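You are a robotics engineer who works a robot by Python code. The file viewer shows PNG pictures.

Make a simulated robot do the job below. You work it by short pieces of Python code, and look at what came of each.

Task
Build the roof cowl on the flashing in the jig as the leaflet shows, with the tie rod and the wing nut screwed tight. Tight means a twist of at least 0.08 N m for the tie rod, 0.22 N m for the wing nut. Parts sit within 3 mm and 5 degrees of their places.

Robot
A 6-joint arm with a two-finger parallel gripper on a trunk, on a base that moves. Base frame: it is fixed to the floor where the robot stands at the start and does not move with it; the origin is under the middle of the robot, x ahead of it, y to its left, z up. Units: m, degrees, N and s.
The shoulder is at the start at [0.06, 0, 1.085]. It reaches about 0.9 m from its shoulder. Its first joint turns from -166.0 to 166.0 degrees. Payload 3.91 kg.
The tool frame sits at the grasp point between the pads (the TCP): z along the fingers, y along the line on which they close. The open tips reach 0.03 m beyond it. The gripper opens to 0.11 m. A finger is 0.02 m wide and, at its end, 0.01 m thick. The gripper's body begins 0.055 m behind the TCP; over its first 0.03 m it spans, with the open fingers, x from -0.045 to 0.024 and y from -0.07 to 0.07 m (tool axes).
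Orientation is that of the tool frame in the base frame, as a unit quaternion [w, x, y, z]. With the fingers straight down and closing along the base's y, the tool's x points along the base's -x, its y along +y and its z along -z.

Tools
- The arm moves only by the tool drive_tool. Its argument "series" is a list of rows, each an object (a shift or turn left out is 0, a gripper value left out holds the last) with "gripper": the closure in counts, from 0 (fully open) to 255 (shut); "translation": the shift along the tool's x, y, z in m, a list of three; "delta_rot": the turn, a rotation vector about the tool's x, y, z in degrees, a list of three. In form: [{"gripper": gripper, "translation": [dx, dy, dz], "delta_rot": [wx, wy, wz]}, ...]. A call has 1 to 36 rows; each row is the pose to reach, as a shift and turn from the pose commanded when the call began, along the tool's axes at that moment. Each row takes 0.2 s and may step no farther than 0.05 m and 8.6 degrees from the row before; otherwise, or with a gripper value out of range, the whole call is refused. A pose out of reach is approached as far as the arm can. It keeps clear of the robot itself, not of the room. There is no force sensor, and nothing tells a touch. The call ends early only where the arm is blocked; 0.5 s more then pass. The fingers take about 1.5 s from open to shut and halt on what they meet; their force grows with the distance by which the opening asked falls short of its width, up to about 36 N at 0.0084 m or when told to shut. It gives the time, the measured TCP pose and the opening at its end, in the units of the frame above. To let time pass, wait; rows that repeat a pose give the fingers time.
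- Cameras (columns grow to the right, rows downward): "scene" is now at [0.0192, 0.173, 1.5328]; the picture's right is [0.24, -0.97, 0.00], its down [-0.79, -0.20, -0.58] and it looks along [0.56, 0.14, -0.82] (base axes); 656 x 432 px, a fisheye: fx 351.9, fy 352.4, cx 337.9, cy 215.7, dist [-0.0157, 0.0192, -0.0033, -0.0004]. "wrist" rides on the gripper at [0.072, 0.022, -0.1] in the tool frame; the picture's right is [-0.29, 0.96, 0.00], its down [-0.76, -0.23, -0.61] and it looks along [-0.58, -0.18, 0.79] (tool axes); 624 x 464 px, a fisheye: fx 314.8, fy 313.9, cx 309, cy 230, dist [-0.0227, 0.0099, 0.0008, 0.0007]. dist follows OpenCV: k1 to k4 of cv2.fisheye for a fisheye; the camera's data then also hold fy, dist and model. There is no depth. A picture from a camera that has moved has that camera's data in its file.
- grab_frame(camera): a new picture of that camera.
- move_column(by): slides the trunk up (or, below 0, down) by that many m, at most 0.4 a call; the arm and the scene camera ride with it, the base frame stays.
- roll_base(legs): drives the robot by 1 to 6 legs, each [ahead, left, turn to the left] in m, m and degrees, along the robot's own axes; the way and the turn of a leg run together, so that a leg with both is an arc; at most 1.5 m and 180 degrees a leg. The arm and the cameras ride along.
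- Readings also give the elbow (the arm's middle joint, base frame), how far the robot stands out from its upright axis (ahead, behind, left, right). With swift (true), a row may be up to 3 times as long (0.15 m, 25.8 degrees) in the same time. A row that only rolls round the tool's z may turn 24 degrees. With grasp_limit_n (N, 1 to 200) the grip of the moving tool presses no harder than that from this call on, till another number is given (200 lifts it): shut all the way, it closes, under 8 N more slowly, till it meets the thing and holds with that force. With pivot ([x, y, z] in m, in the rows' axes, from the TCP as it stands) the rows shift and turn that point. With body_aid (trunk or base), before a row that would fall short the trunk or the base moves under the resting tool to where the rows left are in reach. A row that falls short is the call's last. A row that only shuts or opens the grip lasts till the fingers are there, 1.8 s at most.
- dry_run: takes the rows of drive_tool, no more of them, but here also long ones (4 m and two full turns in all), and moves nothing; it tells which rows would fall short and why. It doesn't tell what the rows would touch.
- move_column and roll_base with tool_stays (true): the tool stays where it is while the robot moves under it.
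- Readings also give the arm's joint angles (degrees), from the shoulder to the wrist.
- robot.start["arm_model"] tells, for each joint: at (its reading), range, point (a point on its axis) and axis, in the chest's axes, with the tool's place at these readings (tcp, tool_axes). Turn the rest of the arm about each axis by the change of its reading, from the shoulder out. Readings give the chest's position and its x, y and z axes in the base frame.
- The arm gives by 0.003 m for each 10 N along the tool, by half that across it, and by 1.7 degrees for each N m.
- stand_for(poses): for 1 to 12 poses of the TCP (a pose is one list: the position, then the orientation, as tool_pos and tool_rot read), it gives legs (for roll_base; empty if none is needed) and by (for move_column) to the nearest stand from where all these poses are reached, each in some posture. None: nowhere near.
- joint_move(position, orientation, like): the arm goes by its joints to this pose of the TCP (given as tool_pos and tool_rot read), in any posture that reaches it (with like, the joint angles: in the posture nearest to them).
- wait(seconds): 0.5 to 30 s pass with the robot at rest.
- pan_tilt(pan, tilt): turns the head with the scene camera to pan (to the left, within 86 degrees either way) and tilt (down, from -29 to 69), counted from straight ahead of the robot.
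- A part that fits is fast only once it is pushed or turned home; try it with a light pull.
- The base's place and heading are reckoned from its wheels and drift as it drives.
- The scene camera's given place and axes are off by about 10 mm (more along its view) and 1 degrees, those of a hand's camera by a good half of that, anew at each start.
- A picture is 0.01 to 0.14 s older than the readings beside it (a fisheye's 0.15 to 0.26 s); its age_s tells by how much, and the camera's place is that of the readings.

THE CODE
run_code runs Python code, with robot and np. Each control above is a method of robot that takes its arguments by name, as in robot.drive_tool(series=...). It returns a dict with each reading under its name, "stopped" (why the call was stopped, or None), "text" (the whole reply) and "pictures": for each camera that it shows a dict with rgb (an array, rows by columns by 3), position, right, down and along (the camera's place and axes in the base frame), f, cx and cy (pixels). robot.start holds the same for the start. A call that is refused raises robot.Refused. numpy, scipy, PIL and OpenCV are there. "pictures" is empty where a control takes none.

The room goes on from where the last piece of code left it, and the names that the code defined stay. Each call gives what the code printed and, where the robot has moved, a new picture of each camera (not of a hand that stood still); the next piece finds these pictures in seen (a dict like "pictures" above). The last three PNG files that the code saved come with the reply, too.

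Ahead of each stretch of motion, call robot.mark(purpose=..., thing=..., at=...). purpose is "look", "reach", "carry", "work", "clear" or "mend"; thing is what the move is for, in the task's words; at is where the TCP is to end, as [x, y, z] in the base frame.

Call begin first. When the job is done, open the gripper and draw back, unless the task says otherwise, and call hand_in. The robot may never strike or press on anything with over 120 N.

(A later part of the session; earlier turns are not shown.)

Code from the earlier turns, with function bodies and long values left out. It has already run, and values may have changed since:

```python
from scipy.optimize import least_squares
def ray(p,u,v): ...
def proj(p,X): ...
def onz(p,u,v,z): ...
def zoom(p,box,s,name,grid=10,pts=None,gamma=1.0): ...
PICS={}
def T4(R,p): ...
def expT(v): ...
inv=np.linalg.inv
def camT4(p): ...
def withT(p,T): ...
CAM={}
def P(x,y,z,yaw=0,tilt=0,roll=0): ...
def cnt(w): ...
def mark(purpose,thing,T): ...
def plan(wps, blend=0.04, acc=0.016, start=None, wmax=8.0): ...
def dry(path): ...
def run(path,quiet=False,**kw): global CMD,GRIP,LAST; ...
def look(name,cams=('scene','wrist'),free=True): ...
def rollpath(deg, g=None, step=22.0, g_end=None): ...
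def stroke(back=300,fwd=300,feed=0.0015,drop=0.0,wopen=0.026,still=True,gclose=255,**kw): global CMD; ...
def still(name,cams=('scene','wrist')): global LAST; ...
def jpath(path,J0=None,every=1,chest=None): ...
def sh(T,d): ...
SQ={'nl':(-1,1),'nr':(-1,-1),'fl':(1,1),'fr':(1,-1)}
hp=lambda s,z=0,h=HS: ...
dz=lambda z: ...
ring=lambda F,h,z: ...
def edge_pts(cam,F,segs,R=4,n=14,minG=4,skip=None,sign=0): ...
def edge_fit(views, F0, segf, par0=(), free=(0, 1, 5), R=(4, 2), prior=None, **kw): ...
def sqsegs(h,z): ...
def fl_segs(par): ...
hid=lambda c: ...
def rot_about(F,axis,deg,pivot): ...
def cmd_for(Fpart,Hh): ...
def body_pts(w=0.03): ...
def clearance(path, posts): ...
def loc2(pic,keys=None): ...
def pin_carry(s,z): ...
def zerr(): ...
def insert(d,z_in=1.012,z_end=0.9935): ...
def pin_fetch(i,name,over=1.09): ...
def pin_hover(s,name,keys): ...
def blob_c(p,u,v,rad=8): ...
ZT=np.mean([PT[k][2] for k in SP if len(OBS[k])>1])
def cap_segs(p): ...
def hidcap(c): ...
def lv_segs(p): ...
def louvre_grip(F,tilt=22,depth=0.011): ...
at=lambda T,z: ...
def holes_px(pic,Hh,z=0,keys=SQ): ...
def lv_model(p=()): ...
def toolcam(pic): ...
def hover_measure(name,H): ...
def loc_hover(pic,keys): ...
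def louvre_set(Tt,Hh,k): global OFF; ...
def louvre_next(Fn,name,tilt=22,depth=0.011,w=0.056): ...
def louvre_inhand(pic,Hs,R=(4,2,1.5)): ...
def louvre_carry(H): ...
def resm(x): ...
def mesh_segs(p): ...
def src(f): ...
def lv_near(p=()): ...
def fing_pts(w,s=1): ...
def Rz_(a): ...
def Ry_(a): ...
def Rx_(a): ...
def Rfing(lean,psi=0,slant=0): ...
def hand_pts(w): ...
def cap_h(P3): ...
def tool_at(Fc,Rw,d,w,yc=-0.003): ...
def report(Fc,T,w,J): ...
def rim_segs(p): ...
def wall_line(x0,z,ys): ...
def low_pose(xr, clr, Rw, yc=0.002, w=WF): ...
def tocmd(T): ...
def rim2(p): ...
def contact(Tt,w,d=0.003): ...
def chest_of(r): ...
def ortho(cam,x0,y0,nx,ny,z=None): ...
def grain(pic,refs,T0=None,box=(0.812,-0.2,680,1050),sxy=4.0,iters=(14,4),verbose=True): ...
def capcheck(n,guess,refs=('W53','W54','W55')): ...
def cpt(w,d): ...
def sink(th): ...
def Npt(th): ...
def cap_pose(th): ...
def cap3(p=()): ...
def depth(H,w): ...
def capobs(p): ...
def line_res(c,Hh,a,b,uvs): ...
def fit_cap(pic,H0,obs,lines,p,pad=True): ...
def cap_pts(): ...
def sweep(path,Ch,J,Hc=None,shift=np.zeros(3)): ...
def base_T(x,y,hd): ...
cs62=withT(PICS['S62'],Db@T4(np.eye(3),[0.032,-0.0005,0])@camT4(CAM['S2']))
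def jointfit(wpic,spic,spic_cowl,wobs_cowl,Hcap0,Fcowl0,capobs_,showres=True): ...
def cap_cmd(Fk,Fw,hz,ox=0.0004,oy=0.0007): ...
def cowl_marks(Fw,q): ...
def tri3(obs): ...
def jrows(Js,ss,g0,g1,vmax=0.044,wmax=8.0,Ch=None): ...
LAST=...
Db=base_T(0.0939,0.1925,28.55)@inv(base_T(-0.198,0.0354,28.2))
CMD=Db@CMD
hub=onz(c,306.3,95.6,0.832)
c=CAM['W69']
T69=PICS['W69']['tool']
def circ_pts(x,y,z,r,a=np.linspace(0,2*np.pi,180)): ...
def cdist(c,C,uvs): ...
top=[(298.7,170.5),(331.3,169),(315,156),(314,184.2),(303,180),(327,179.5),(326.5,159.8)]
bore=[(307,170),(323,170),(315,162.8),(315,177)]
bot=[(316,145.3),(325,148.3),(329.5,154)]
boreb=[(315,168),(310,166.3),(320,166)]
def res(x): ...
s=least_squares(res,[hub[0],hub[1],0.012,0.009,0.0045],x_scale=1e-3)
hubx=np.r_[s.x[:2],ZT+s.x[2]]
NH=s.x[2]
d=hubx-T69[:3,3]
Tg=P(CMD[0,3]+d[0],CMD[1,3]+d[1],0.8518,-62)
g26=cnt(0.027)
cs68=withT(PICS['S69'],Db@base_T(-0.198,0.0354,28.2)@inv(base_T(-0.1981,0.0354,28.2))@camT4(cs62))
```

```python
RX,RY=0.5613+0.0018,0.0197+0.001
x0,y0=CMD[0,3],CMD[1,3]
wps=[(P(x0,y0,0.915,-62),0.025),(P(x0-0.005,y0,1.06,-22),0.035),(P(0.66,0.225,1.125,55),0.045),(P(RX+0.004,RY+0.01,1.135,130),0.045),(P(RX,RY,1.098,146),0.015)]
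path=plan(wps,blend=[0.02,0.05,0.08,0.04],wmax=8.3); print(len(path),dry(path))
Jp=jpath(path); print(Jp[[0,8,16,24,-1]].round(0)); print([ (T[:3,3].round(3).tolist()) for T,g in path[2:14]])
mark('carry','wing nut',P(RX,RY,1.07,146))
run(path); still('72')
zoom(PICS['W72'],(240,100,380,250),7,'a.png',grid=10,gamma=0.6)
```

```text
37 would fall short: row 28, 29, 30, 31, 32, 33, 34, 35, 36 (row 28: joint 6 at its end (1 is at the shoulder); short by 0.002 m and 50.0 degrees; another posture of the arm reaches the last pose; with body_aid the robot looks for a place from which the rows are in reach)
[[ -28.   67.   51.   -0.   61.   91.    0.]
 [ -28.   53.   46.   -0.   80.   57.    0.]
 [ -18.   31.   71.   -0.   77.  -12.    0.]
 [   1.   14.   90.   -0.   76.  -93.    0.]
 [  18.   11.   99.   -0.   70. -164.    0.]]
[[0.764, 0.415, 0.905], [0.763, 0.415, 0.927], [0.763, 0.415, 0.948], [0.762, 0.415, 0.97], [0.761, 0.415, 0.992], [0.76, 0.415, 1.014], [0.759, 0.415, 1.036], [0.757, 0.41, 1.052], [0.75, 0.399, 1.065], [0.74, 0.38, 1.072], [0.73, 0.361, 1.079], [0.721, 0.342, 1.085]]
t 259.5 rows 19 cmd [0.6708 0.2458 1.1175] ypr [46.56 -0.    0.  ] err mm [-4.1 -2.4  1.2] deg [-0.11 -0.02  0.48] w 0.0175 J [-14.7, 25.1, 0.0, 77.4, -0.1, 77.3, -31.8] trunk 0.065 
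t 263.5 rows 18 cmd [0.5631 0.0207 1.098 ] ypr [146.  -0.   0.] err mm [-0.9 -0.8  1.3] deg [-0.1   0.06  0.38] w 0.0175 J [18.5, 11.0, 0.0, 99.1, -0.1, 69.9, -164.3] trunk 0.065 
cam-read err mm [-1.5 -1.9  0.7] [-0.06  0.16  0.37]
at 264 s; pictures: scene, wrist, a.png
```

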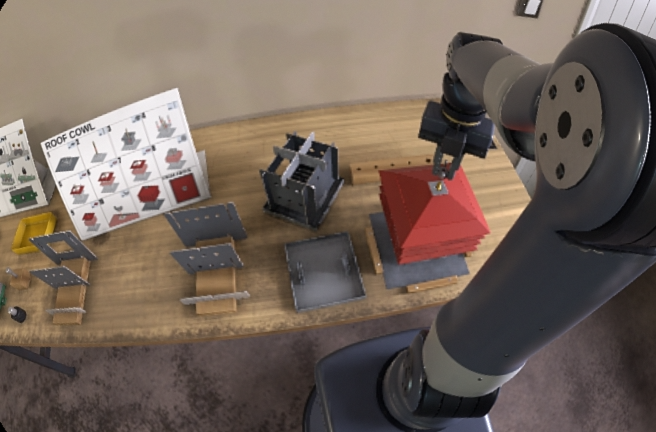

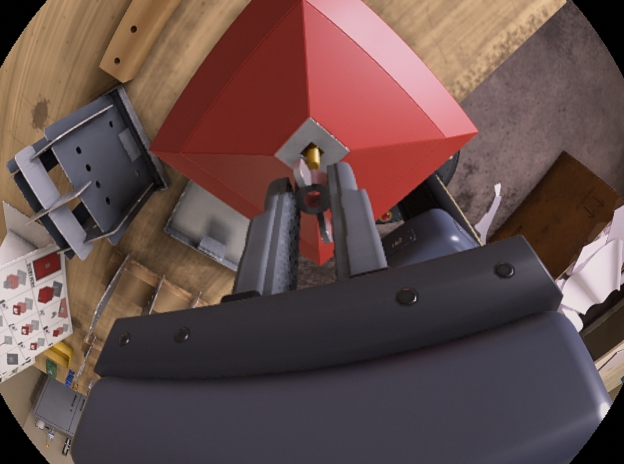

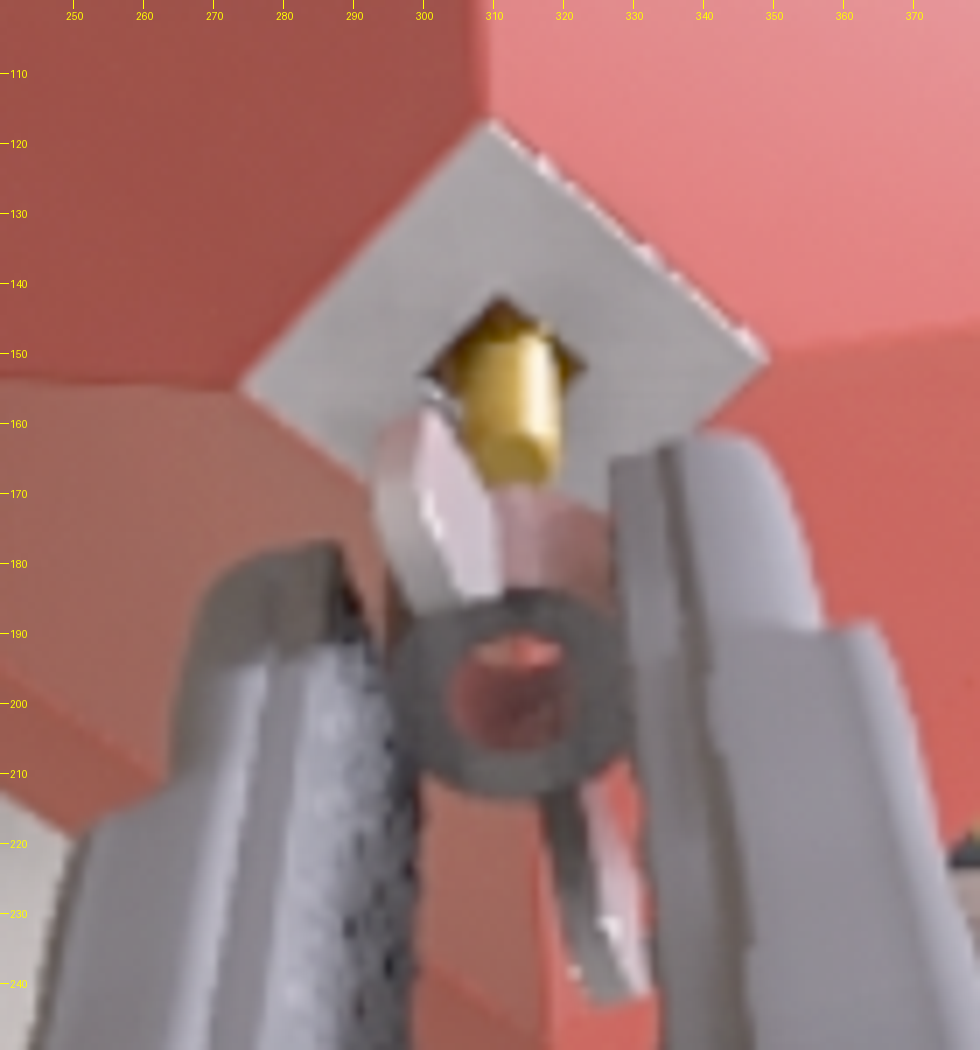

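```python
def cap_top(p=()):
    h,t,hs,zs,ht,zt=0.0918,0.0011,0.066,0.0189,0.0167,0.041
    S=sqsegs(h,t)+sqsegs(ht,zt)
    for s in SQ: S+=[(hp(s,t,h),hp(s,zs-0.001,hs)),(hp(s,zs,hs),hp(s,zt,ht))]
    return S
def cap_in(pic,F0):
    c=CAM[pic]; F,_,D=edge_fit([(c,hid(pic))],F0,cap_top,free=(0,1,2,5),R=(6,3,2)); return F
FK=T4(Rz_(-2.3),[0.5613,0.0197,0.986]); FK=cap_in('W72',FK); c=CAM['W72']; T72=PICS['W72']['tool']
ztip=FK[2,3]+0.057; tip=onz(c,312.3,165.7,ztip); root=onz(c,311.3,152.3,FK[2,3]+0.041)
print('tip',tip.round(4),'root',root.round(4),'tip in tool',((inv(T72)@np.r_[tip,1])[:3]*1e3).round(1),'cap centre in tool',((inv(T72)@FK@[0,0,0.041,1])[:3]*1e3).round(1))
ct=toolcam('W72')
top=[(294.3,198.5),(314,183.5),(312,213.8),(299,208.5),(326,209)]; bore=[(303.7,198.5),(321.5,198.5),(312.5,190.5),(312.5,206.8)]; boreb=[(313,195.3),(307,193.5),(319,193.3)]
def res(x): return np.r_[cdist(ct,circ_pts(x[0],x[1],x[2],x[3]),top),cdist(ct,circ_pts(x[0],x[1],x[2],x[4]),bore),(x[2]-0.0206)/0.0007]
s=least_squares(res,[0,0,0.0206,0.0087,0.0044],x_scale=1e-3); print('hub top in tool',(s.x*1e3).round(2),s.fun.round(1)); HN=s.x
pts=np.r_[circ_pts(HN[0],HN[1],HN[2],HN[4],np.linspace(0,2*np.pi,8,endpoint=False)),[[HN[0],HN[1],z] for z in (0.033,0.045,0.055,0.071)]]
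zoom(PICS['W72'],(285,135,345,220),12,'a.png',grid=5,gamma=0.6,pts=proj(ct,pts))
```

```text
edge fit [0.5621 0.0196 0.9852] rpy [ 0.    0.   -1.94] par [] n 137 inl 96 med 0.27
tip [0.5614 0.0205 1.0422] root [0.5628 0.0197 1.0262] tip in tool [-0.7 -0.1 57.2] cap centre in tool [ 0.4  0.2 73.2]
hub top in tool [-0.33  0.08 20.6   8.17  4.16] [ 0.2 -0.3 -0.  -0.1  0.2 -0.3 -0.2  0.5  0.1 -0. ]
at 264 s; pictures: a.png
```

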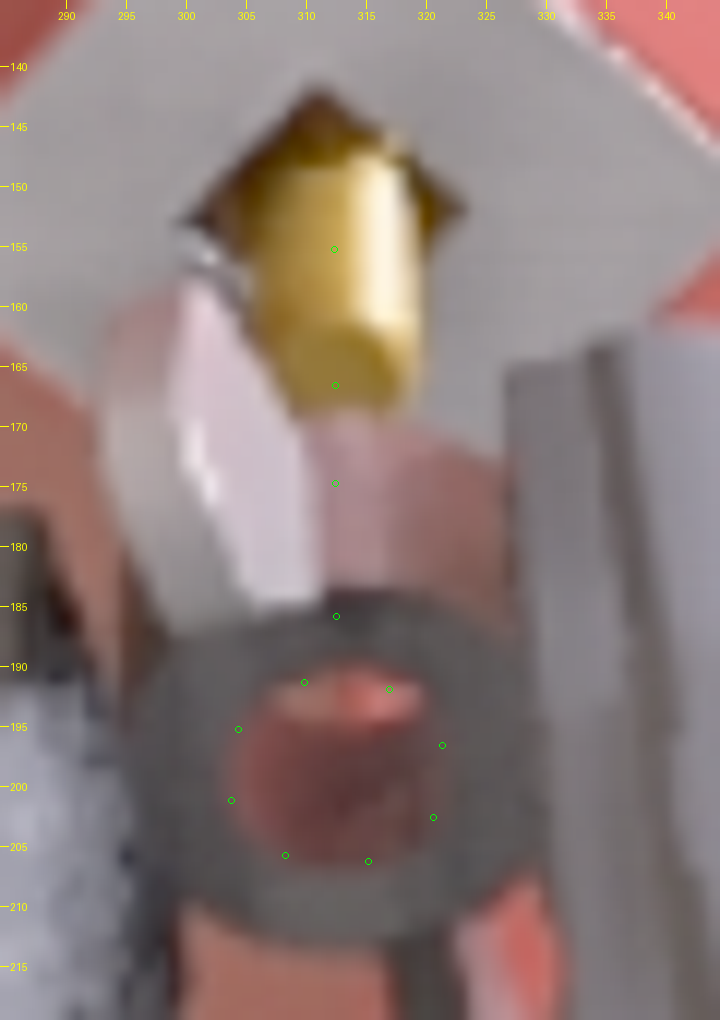

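```python
dxy=T72[:3,:3]@np.array([-0.0003,-0.0001,0])
Ta=sh(CMD,dxy+[0,0,-0.020]); Tb=sh(CMD,dxy+[0,0,-0.0275])
run(plan([(Ta,0.008,255),(Tb,0.0025,255)],blend=0.002,acc=0.005))
def nutcheck(n):
    global FK
    still(n); k='W'+n; F=cap_in(k,FK); T_=PICS[k]['tool']; q=(inv(T_)@F@[0,0,0.041,1])[:3]
    print('plate centre in tool',(q*1e3).round(1),'zerr',round(zerr(),1),'cmd z',CMD[2,3].round(4),'true z (old frame)',round(1.027+q[2],4),'w',LAST['grip_width'])
    zoom(PICS[k],(250,125,380,255),7,'a.png',grid=10,gamma=0.6,pts=proj(toolcam(k),circ_pts(HN[0],HN[1],HN[2],HN[4],np.linspace(0,2*np.pi,8,endpoint=False))))
    return q
q=nutcheck('73')
```

```text
t 265.7 rows 7 cmd [0.5629 0.0209 1.0705] ypr [146.  -0.   0.] err mm [-1.8 -1.9  0.9] deg [-0.22 -0.14  0.38] w 0.0175 J [18.5, 12.9, 0.0, 102.2, -0.1, 64.8, -164.2] trunk 0.065 
cam-read err mm [-1.  -2.2 -0. ] [-0.03 -0.    0.42]
edge fit [0.5615 0.0184 0.9851] rpy [ 0.    0.   -1.91] par [] n 115 inl 86 med 0.24
plate centre in tool [ 0.6  0.3 45.2] zerr 0.8 cmd z 1.0705 true z (old frame) 1.0722 w 0.0175
at 266 s; pictures: scene, wrist, a.png
```

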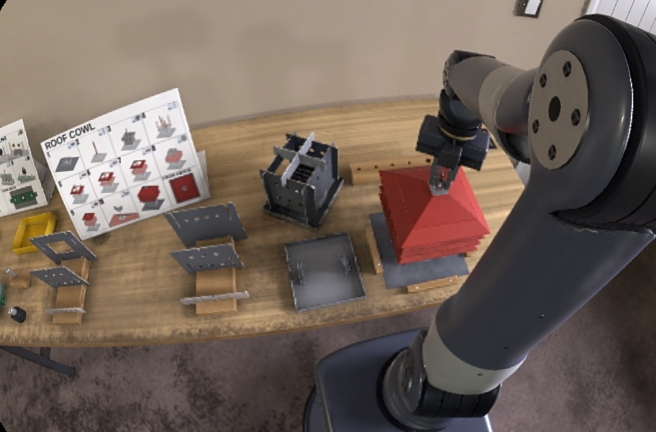

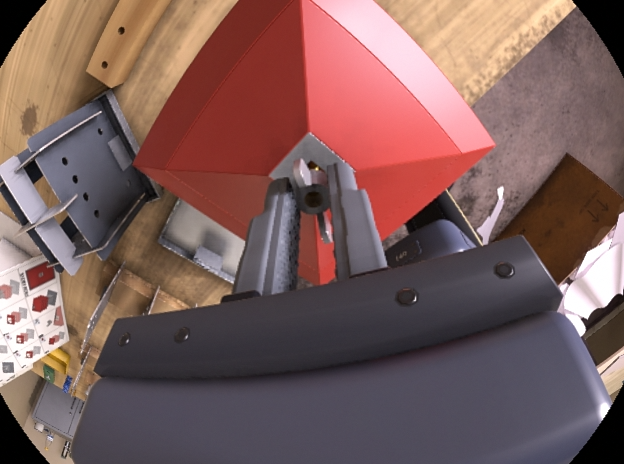

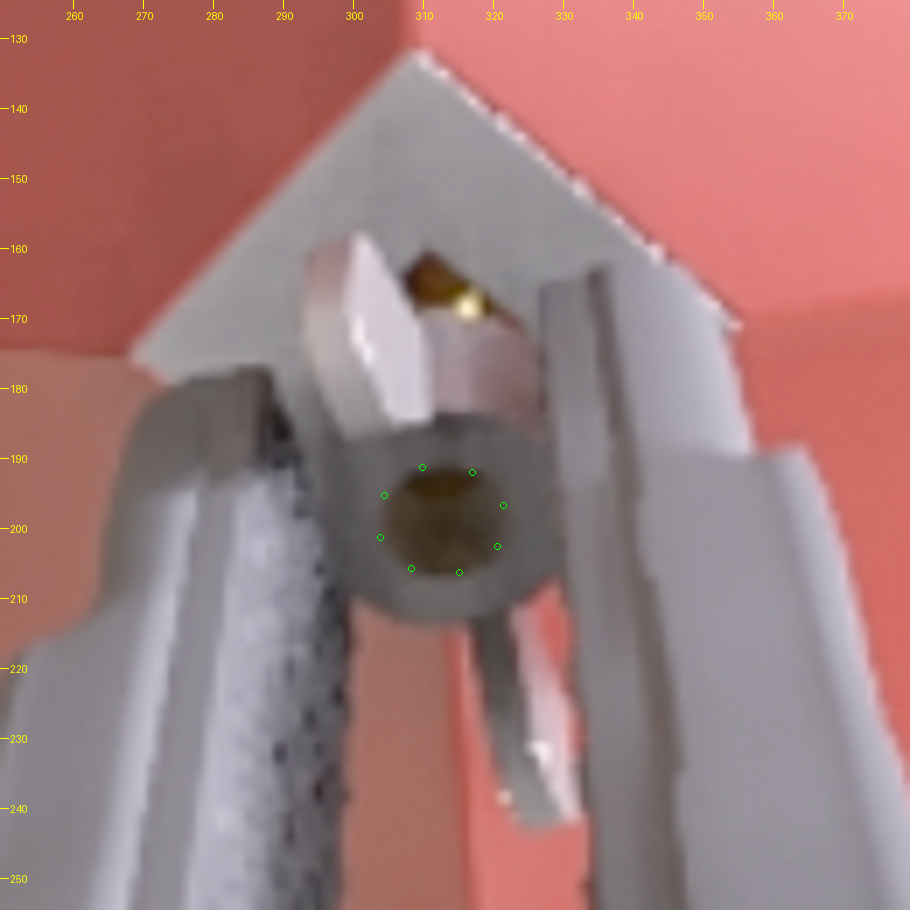

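```python
run(plan([(sh(CMD,[0,0,-0.0048]),0.002,255)],acc=0.004))
q=nutcheck('74')
```

```text
t 267.2 rows 3 cmd [0.5629 0.0209 1.0657] ypr [146.  -0.   0.] err mm [-1.8 -0.5  1.5] deg [-0.16 -0.04  0.38] w 0.0175 J [18.5, 13.4, 0.0, 102.6, -0.1, 63.9, -164.2] trunk 0.065 
cam-read err mm [-1.5 -2.2  1.1] [-0.    0.06  0.41]
edge fit [0.5612 0.0199 0.9859] rpy [ 0.    0.   -1.91] par [] n 111 inl 83 med 0.23
plate centre in tool [ 0.4  0.4 40.2] zerr 1.4 cmd z 1.0657 true z (old frame) 1.0672 w 0.0175
at 268 s; pictures: scene, wrist, a.png
```

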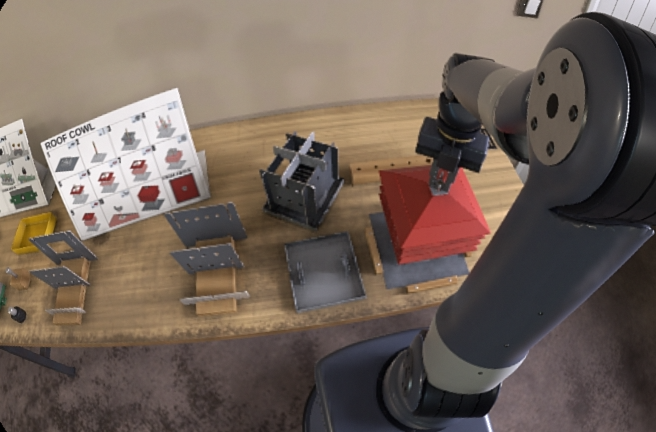

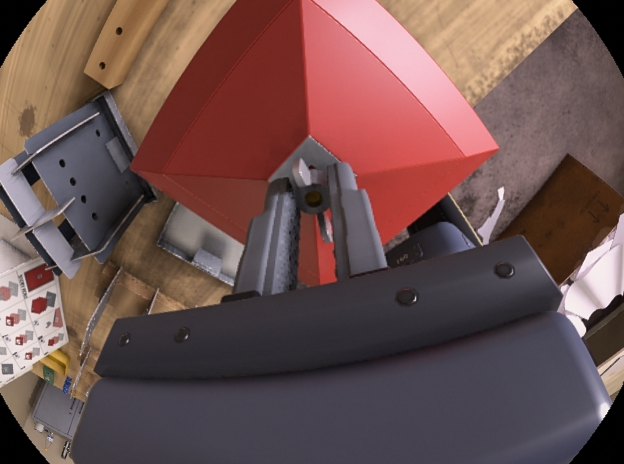

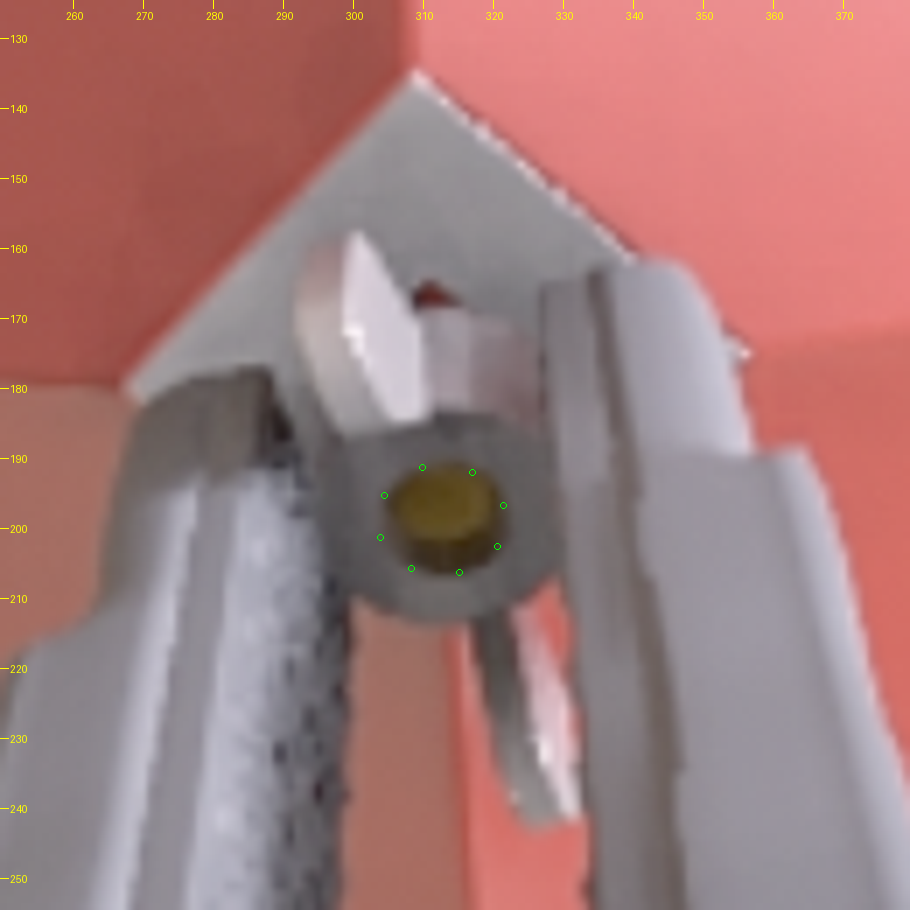

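```python
run(plan([(sh(CMD,[0,0,-0.0035]),0.002,255)],acc=0.004))
q=nutcheck('75')
```

```text
t 268.4 rows 3 cmd [0.5629 0.0209 1.0622] ypr [146.  -0.   0.] err mm [-1.1 -0.6  2.8] deg [-0.22 -0.14  0.38] w 0.0175 J [18.4, 13.5, 0.0, 102.7, -0.1, 63.6, -164.1] trunk 0.065 
cam-read err mm [-1.5 -1.9  3.4] [-0.11 -0.05  0.37]
edge fit [0.5616 0.0196 0.985 ] rpy [ 0.    0.   -1.86] par [] n 105 inl 85 med 0.23
plate centre in tool [ 0.1  0.6 39. ] zerr 2.8 cmd z 1.0622 true z (old frame) 1.066 w 0.0175
at 269 s; pictures: scene, wrist, a.png
```

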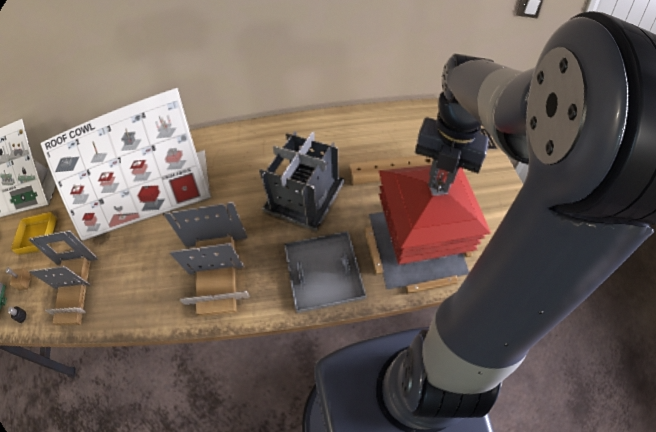

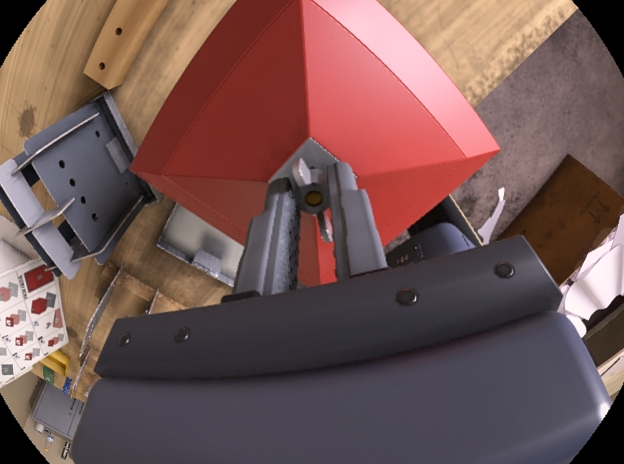

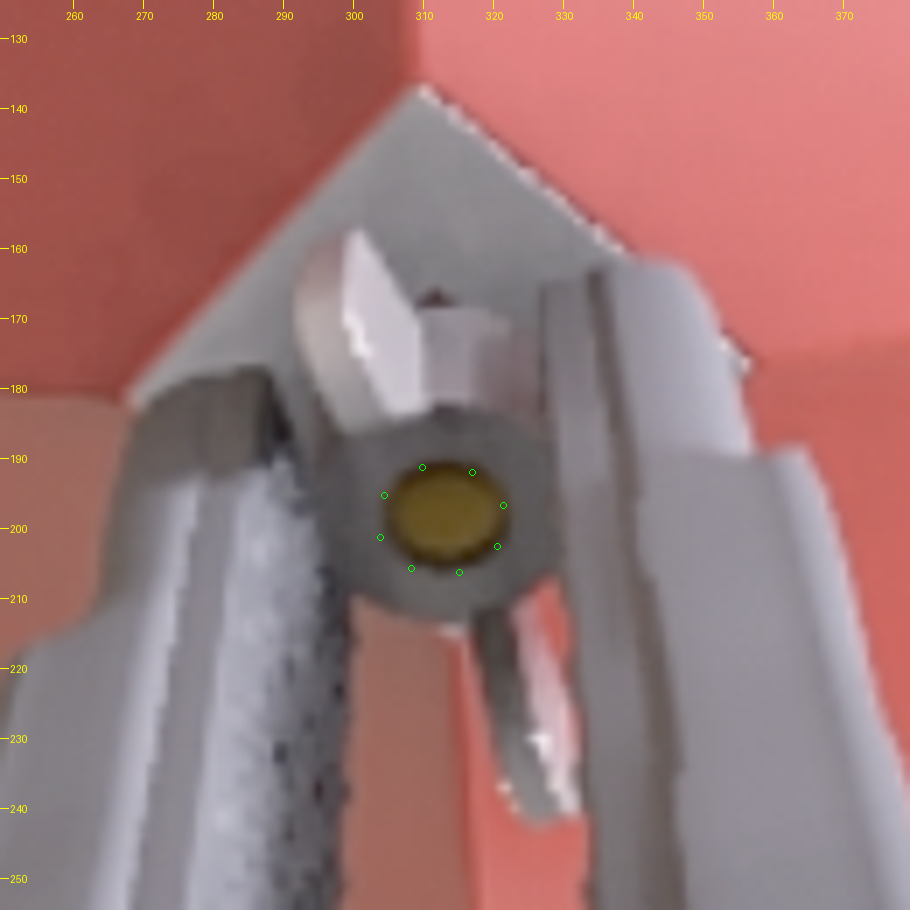

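```python
mark('work','wing nut',CMD)
run(rollpath(331,255))
q=nutcheck('76')
```

```text
t 272.9 rows 17 cmd [0.5629 0.0209 1.0622] ypr [175.  -0.   0.] err mm [-0.8 -1.6  1.8] deg [-0.03 -0.11  0.07] w 0.017 J [18.5, 13.6, 0.0, 102.8, 0.0, 63.5, 167.0] trunk 0.065 
cam-read err mm [-1.  -1.   2.6] [0.03 0.09 0.18]
edge fit [0.5619 0.0184 0.9849] rpy [ 0.  0. -2.] par [] n 108 inl 80 med 0.22
plate centre in tool [-0.2  1.1 38.1] zerr 1.8 cmd z 1.0622 true z (old frame) 1.0651 w 0.017
at 273 s; pictures: scene, wrist, a.png
```

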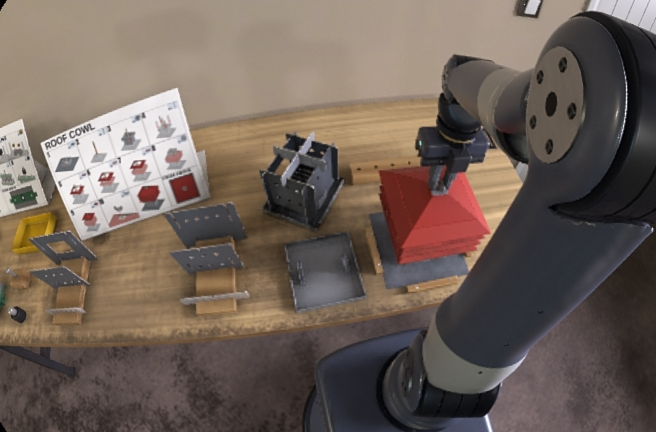

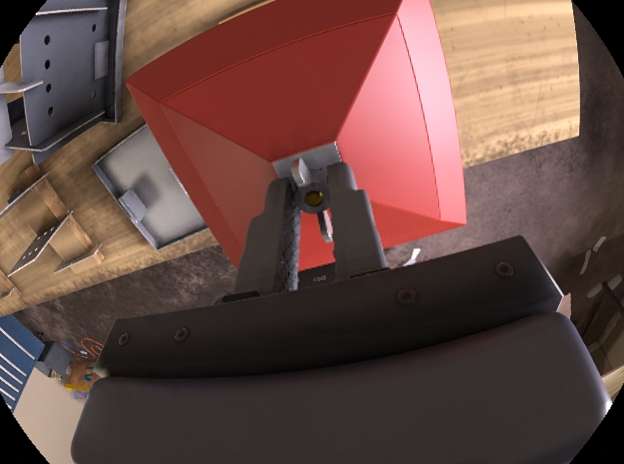

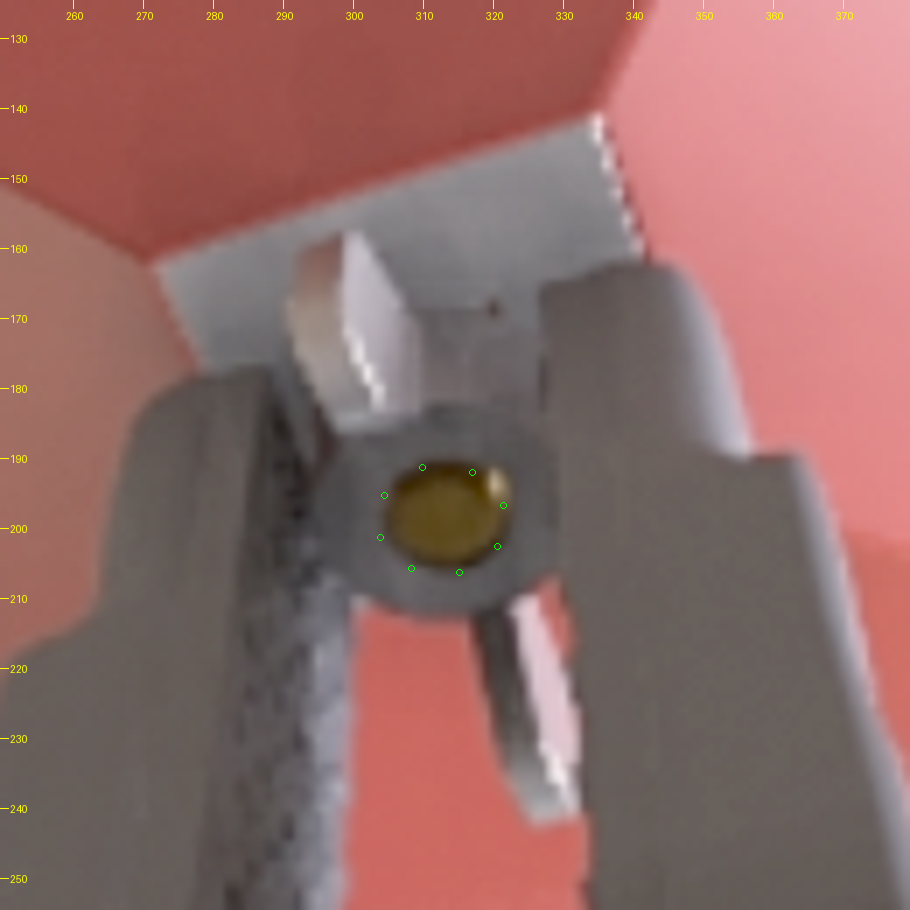

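```python
def nstroke(back,fwd,feed,lift=0.0,lim=22,wopen=0.051):
    global CMD
    C0=CMD.copy(); go=cnt(wopen); path=[(C0,go)]
    if lift: C0=sh(C0,[0,0,lift])@expT([0,0,0,0,0,np.radians(-6)]); path.append((C0,go)); back-=6
    keep=CMD; CMD=C0; p=rollpath(-back,go); C1=p[-1][0]; path+=p+[(C1,255)]; CMD=keep
    run(path,quiet=True,grasp_limit_n=lim)
    if LAST['stopped']: return
    print('regrip w',LAST['grip_width'],'J6',LAST['joint angles'][-1])
    if not fwd: return
    C2=C1@expT([0,0,feed,0,0,np.radians(8)]); CMD=C2; p=[(C2,255)]+rollpath(fwd-8,255); CMD=C1
    return run(p)
nstroke(333,333,0.0014,lift=0.0008)
q=nutcheck('77')
```

```text
regrip w 0.0167 J6 -166.5
t 283.9 rows 17 cmd [0.5629 0.0209 1.0616] ypr [175.  -0.   0.] err mm [-2.1 -0.8  2.3] deg [-0.25 -0.04  0.43] w 0.0167 J [18.3, 13.8, 0.0, 102.8, -0.2, 63.4, 166.9] trunk 0.065 
cam-read err mm [-1.6 -1.7  2.4] [-0.19  0.26  0.5 ]
edge fit [0.5608 0.0189 0.9854] rpy [ 0.    0.   -1.97] par [] n 110 inl 86 med 0.21
plate centre in tool [ 0.1  1.2 37.5] zerr 2.3 cmd z 1.0616 true z (old frame) 1.0645 w 0.0167
at 284 s; pictures: scene, wrist, a.png
```

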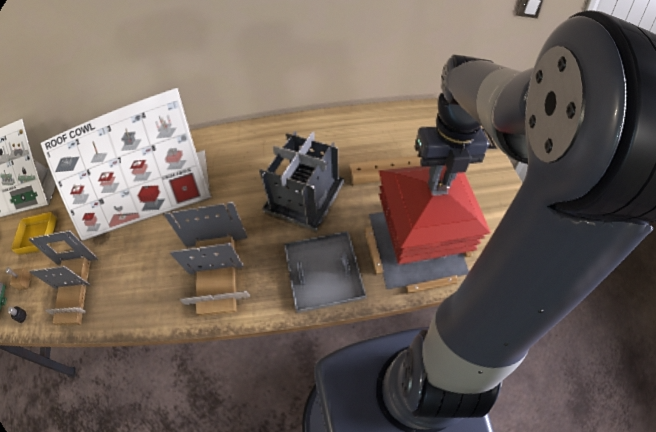

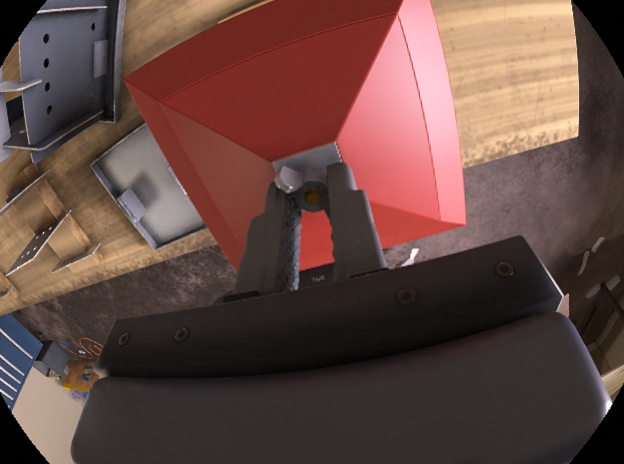

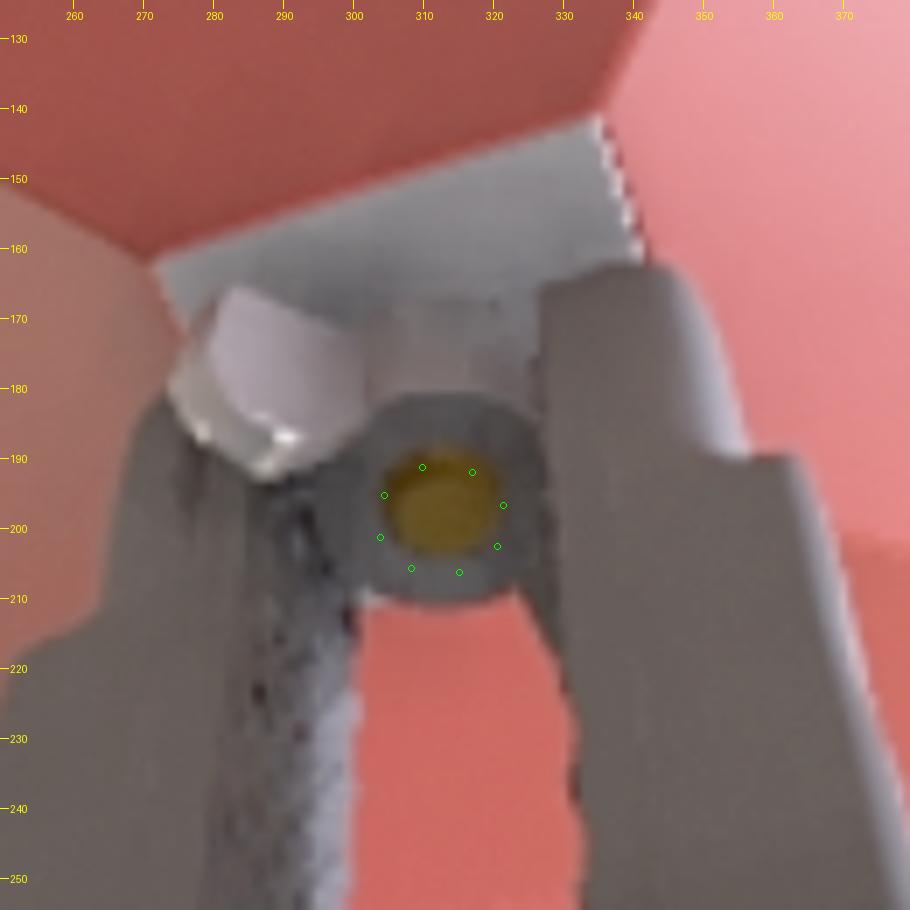

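```python
def gap_est(k,uv):
    T_=PICS[k]['tool']; c=CAM[k]; F=cap_in(k,FK); a=(F@[-0.0007,0.0009,0.041,1])[:3]
    zs_=np.linspace(0.008,0.024,161); e=np.linalg.norm(proj(c,a+np.c_[0*zs_,0*zs_,zs_])-uv,axis=1); return round((zs_[e.argmin()]-NH)*1e3,2),e.min().round(2)
for k,uv in (('W74',(312.6,198.5)),('W75',(313,197.8)),('W76',(313,197.8)),('W77',(312.6,196))): print(k,gap_est(k,uv))
nstroke(238,238,0.0008)
q=nutcheck('78')
```

```text
edge fit [0.5612 0.0199 0.9859] rpy [ 0.    0.   -1.91] par [] n 111 inl 83 med 0.23
W74 (np.float64(6.29), np.float64(0.05))
edge fit [0.5616 0.0196 0.985 ] rpy [ 0.    0.   -1.86] par [] n 105 inl 85 med 0.23
W75 (np.float64(4.09), np.float64(0.3))
edge fit [0.5619 0.0184 0.9849] rpy [ 0.  0. -2.] par [] n 108 inl 80 med 0.22
W76 (np.float64(3.19), np.float64(0.31))
edge fit [0.5608 0.0189 0.9854] rpy [ 0.    0.   -1.97] par [] n 110 inl 86 med 0.21
W77 (np.float64(1.49), np.float64(0.71))
regrip w 0.0166 J6 -71.2
t 292.9 rows 13 cmd [0.5629 0.0209 1.0608] ypr [175.  -0.   0.] err mm [-1.5 -1.3  0.6] deg [-0.25 -0.04  0.18] w 0.0166 J [18.4, 13.9, 0.0, 103.0, -0.2, 63.0, 167.0] trunk 0.065 
cam-read err mm [-1.6 -2.5  0.5] [-0.18  0.2   0.31]
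edge fit [0.5616 0.0185 0.9853] rpy [ 0.    0.   -1.98] par [] n 111 inl 80 med 0.17
plate centre in tool [ 0.3  1.  35.1] zerr 0.6 cmd z 1.0608 true z (old frame) 1.0621 w 0.0166
at 293 s; pictures: scene, wrist, a.png
```

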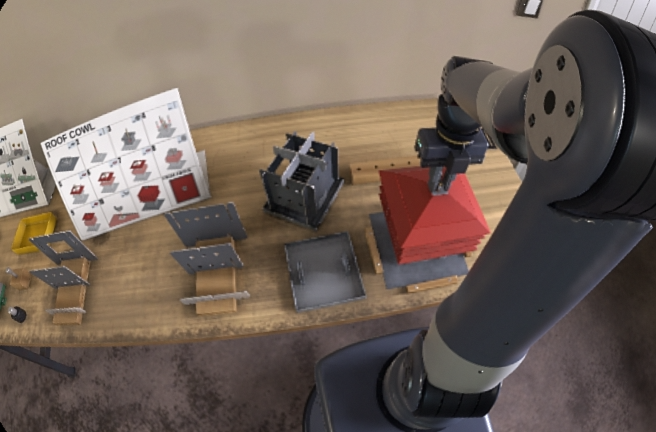

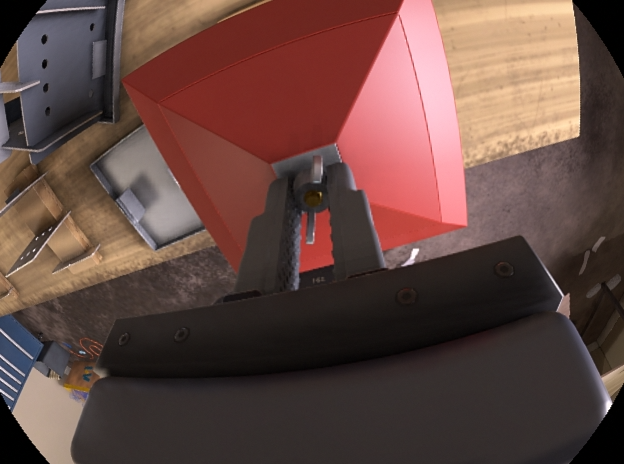

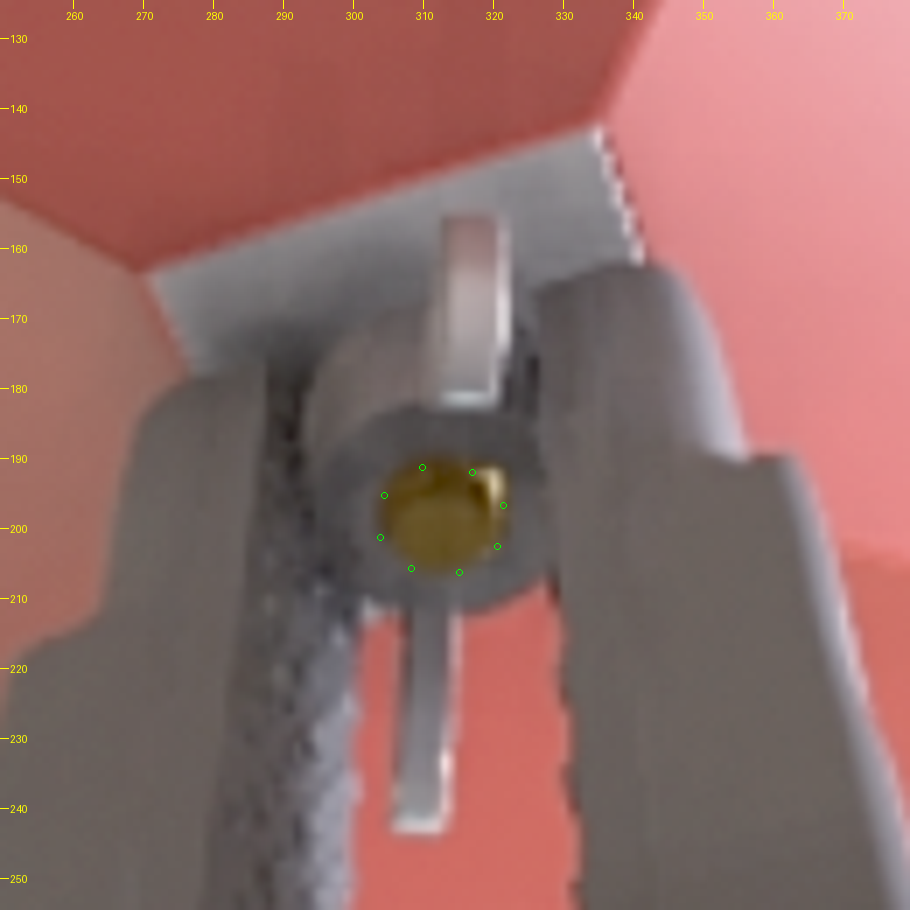

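```python
nstroke(184,0,0,lim=12)
look('79',('wrist',))
zoom(PICS['W79'],(280,150,350,250),10,'a.png',grid=5,gamma=0.5)
zoom(PICS['W78'],(280,150,350,250),10,'b.png',grid=5,gamma=0.5)
F79=cap_in('W79',FK); F78=cap_in('W78',FK)
```

```text
regrip w 0.0169 J6 -17.0
cam-read err mm [-0.  -2.1  1.9] [-0.31 -0.26  0.45]
edge fit [0.5629 0.0187 0.9862] rpy [ 0.    0.   -2.42] par [] n 110 inl 77 med 0.34
edge fit [0.5616 0.0185 0.9853] rpy [ 0.    0.   -1.98] par [] n 111 inl 80 med 0.17
at 299 s; pictures: scene, wrist, a.png, b.png
```

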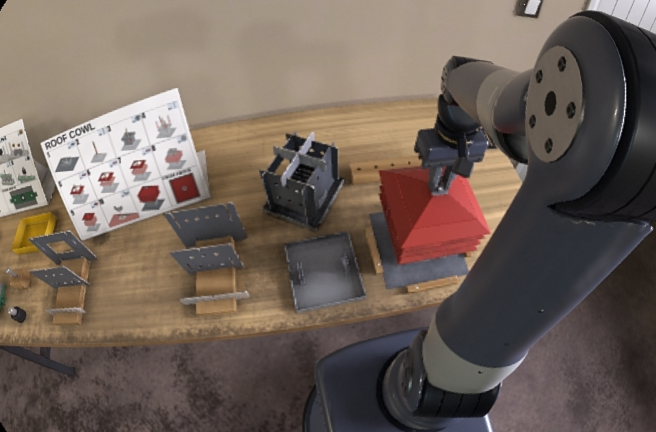

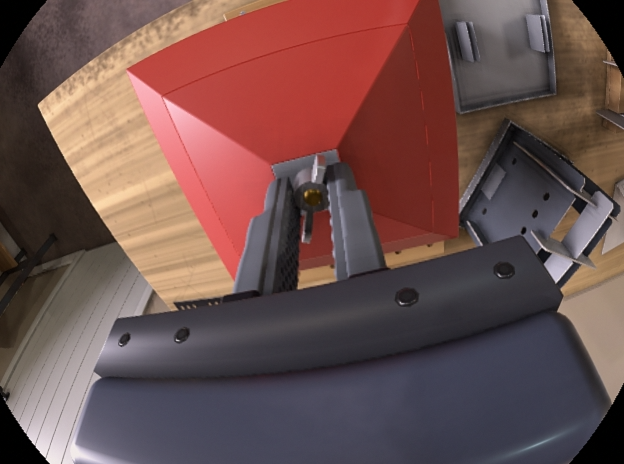

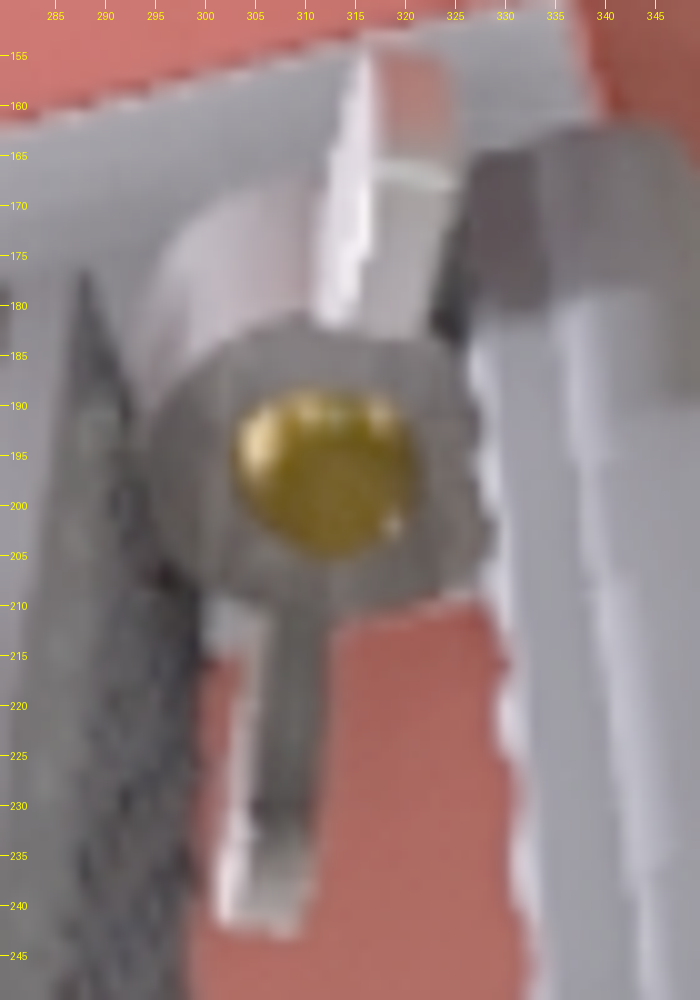

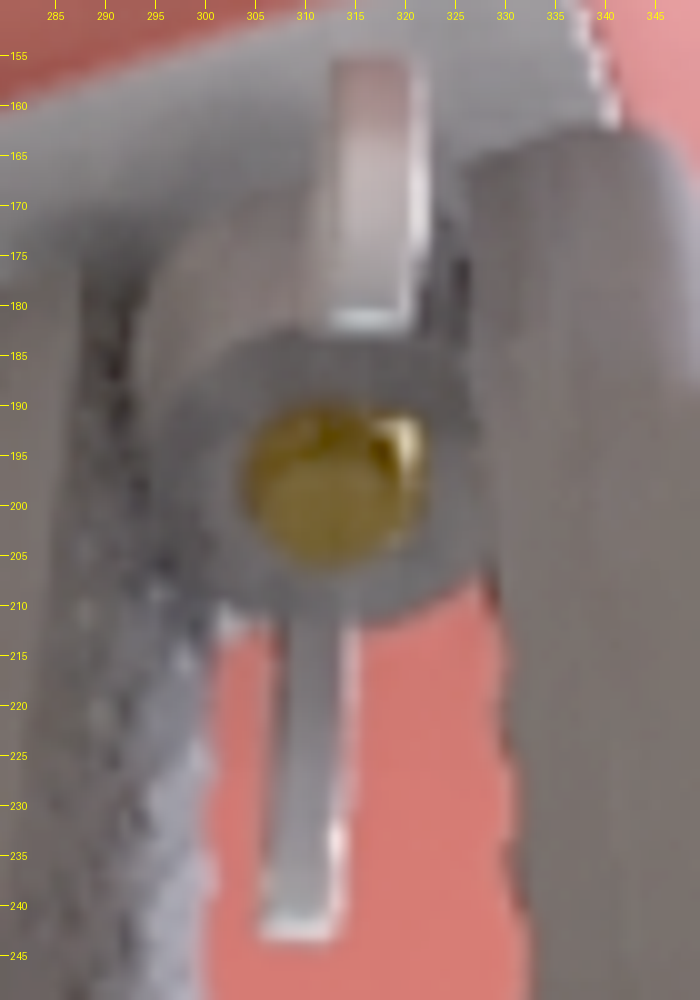

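```python
def plate_cam(k,F):
    # camera in the frame of the cap's top plate, refined on the plate's own visible edges
    c=CAM[k]; Fp=F@T4(np.eye(3),[0,0,0.041])
    Fp,_,D=edge_fit([(c,hid(k))],Fp,lambda p:sqsegs(0.0167,0),free=(0,1),R=(2,1.5),n=30)
    return withT(PICS[k],inv(Fp)@camT4(c))
ca,cb=plate_cam('W78',F78),plate_cam('W79',F79)
X,e=tri3([(ca,(312.6,197.4)),(cb,(312.0,196.0))]); print('hub top over plate mm',(X*1e3).round(2),e,'gap',round((X[2]-NH)*1e3,2))
X,e=tri3([(ca,(312.2,200.3)),(cb,(312.3,199.3))]); print('rod tip over plate mm',(X*1e3).round(2),e)
pl=np.array([[x,y,0] for x in(-0.0167,0,0.0167) for y in(-0.0167,0,0.0167)])
zoom(PICS['W79'],(260,135,355,230),9,'a.png',grid=5,gamma=0.5,pts=proj(cb,pl))
zoom(PICS['W78'],(260,135,355,230),9,'b.png',grid=5,gamma=0.5,pts=proj(ca,pl))
```

```text
edge fit [0.5616 0.019  1.0263] rpy [ 0.    0.   -1.98] par [] n 35 inl 33 med 0.06
edge fit [0.5636 0.0196 1.0272] rpy [ 0.    0.   -2.42] par [] n 31 inl 31 med 0.06
hub top over plate mm [-1.34  0.23 12.09] [[1.1, -0.0], [1.1, 0.0]] gap -0.32
rod tip over plate mm [-1.18  0.36 14.82] [[1.2, -0.1], [1.2, 0.1]]
at 299 s; pictures: a.png, b.png
```

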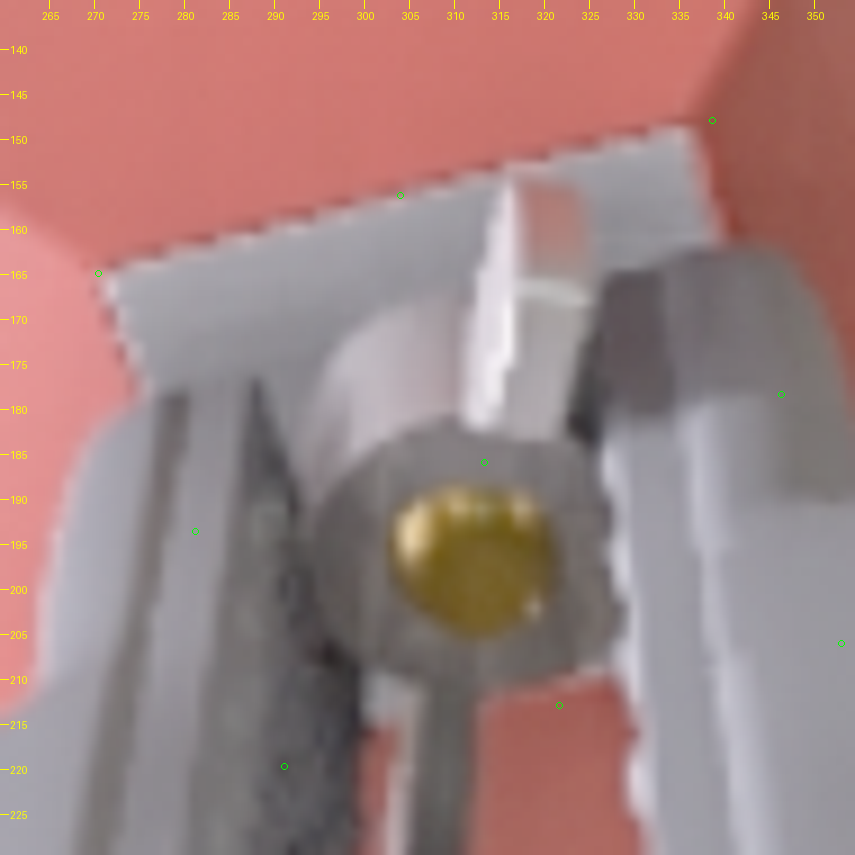

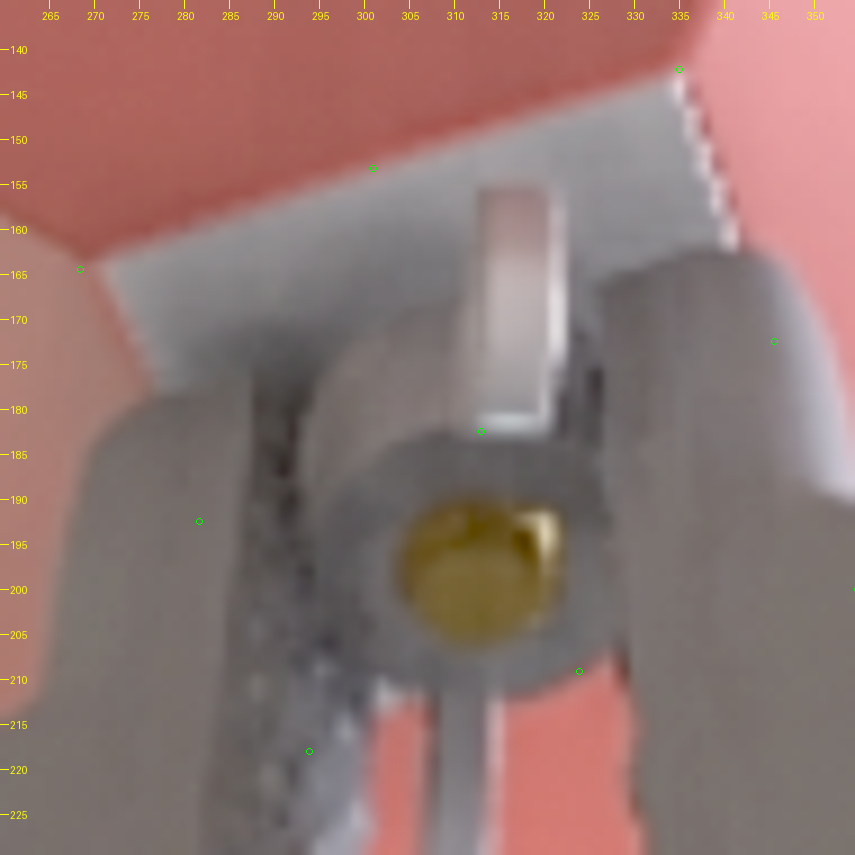

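```python
def plate_cam(k,F):
    c=CAM[k]; Fp=F@T4(np.eye(3),[0,0,0.041])
    Fp,_,D=edge_fit([(c,hid(k))],Fp,lambda p:sqsegs(0.016,0),free=(0,1),R=(3,1.5),n=30)
    return withT(PICS[k],inv(Fp)@camT4(c))
ca,cb=plate_cam('W78',F78),plate_cam('W79',F79)
X,e=tri3([(ca,(312.6,197.4)),(cb,(312.0,196.0))]); print('hub top over plate mm',(X*1e3).round(2),e,'gap',round((X[2]-NH)*1e3,2))
X,e=tri3([(ca,(312.2,200.3)),(cb,(312.3,199.3))]); print('rod tip over plate mm',(X*1e3).round(2),e)
print(proj(cb,np.array([[0.016,0,0],[-0.016,0.016,0],[-0.016,-0.016,0]])).round(1))
```

```text
edge fit [0.5623 0.0183 1.0263] rpy [ 0.    0.   -1.98] par [] n 35 inl 33 med 0.05
edge fit [0.5629 0.0189 1.0272] rpy [ 0.    0.   -2.42] par [] n 34 inl 34 med 0.06
hub top over plate mm [-1.34  0.9  13.19] [[0.6, -0.0], [0.6, 0.0]] gap 0.79
rod tip over plate mm [-1.19  1.03 15.9 ] [[0.7, -0.0], [0.7, 0.0]]
[[319.7 211. ]
 [335.8 148.5]
 [270.5 164.9]]
at 299 s; pictures: none, as the robot has not moved
```

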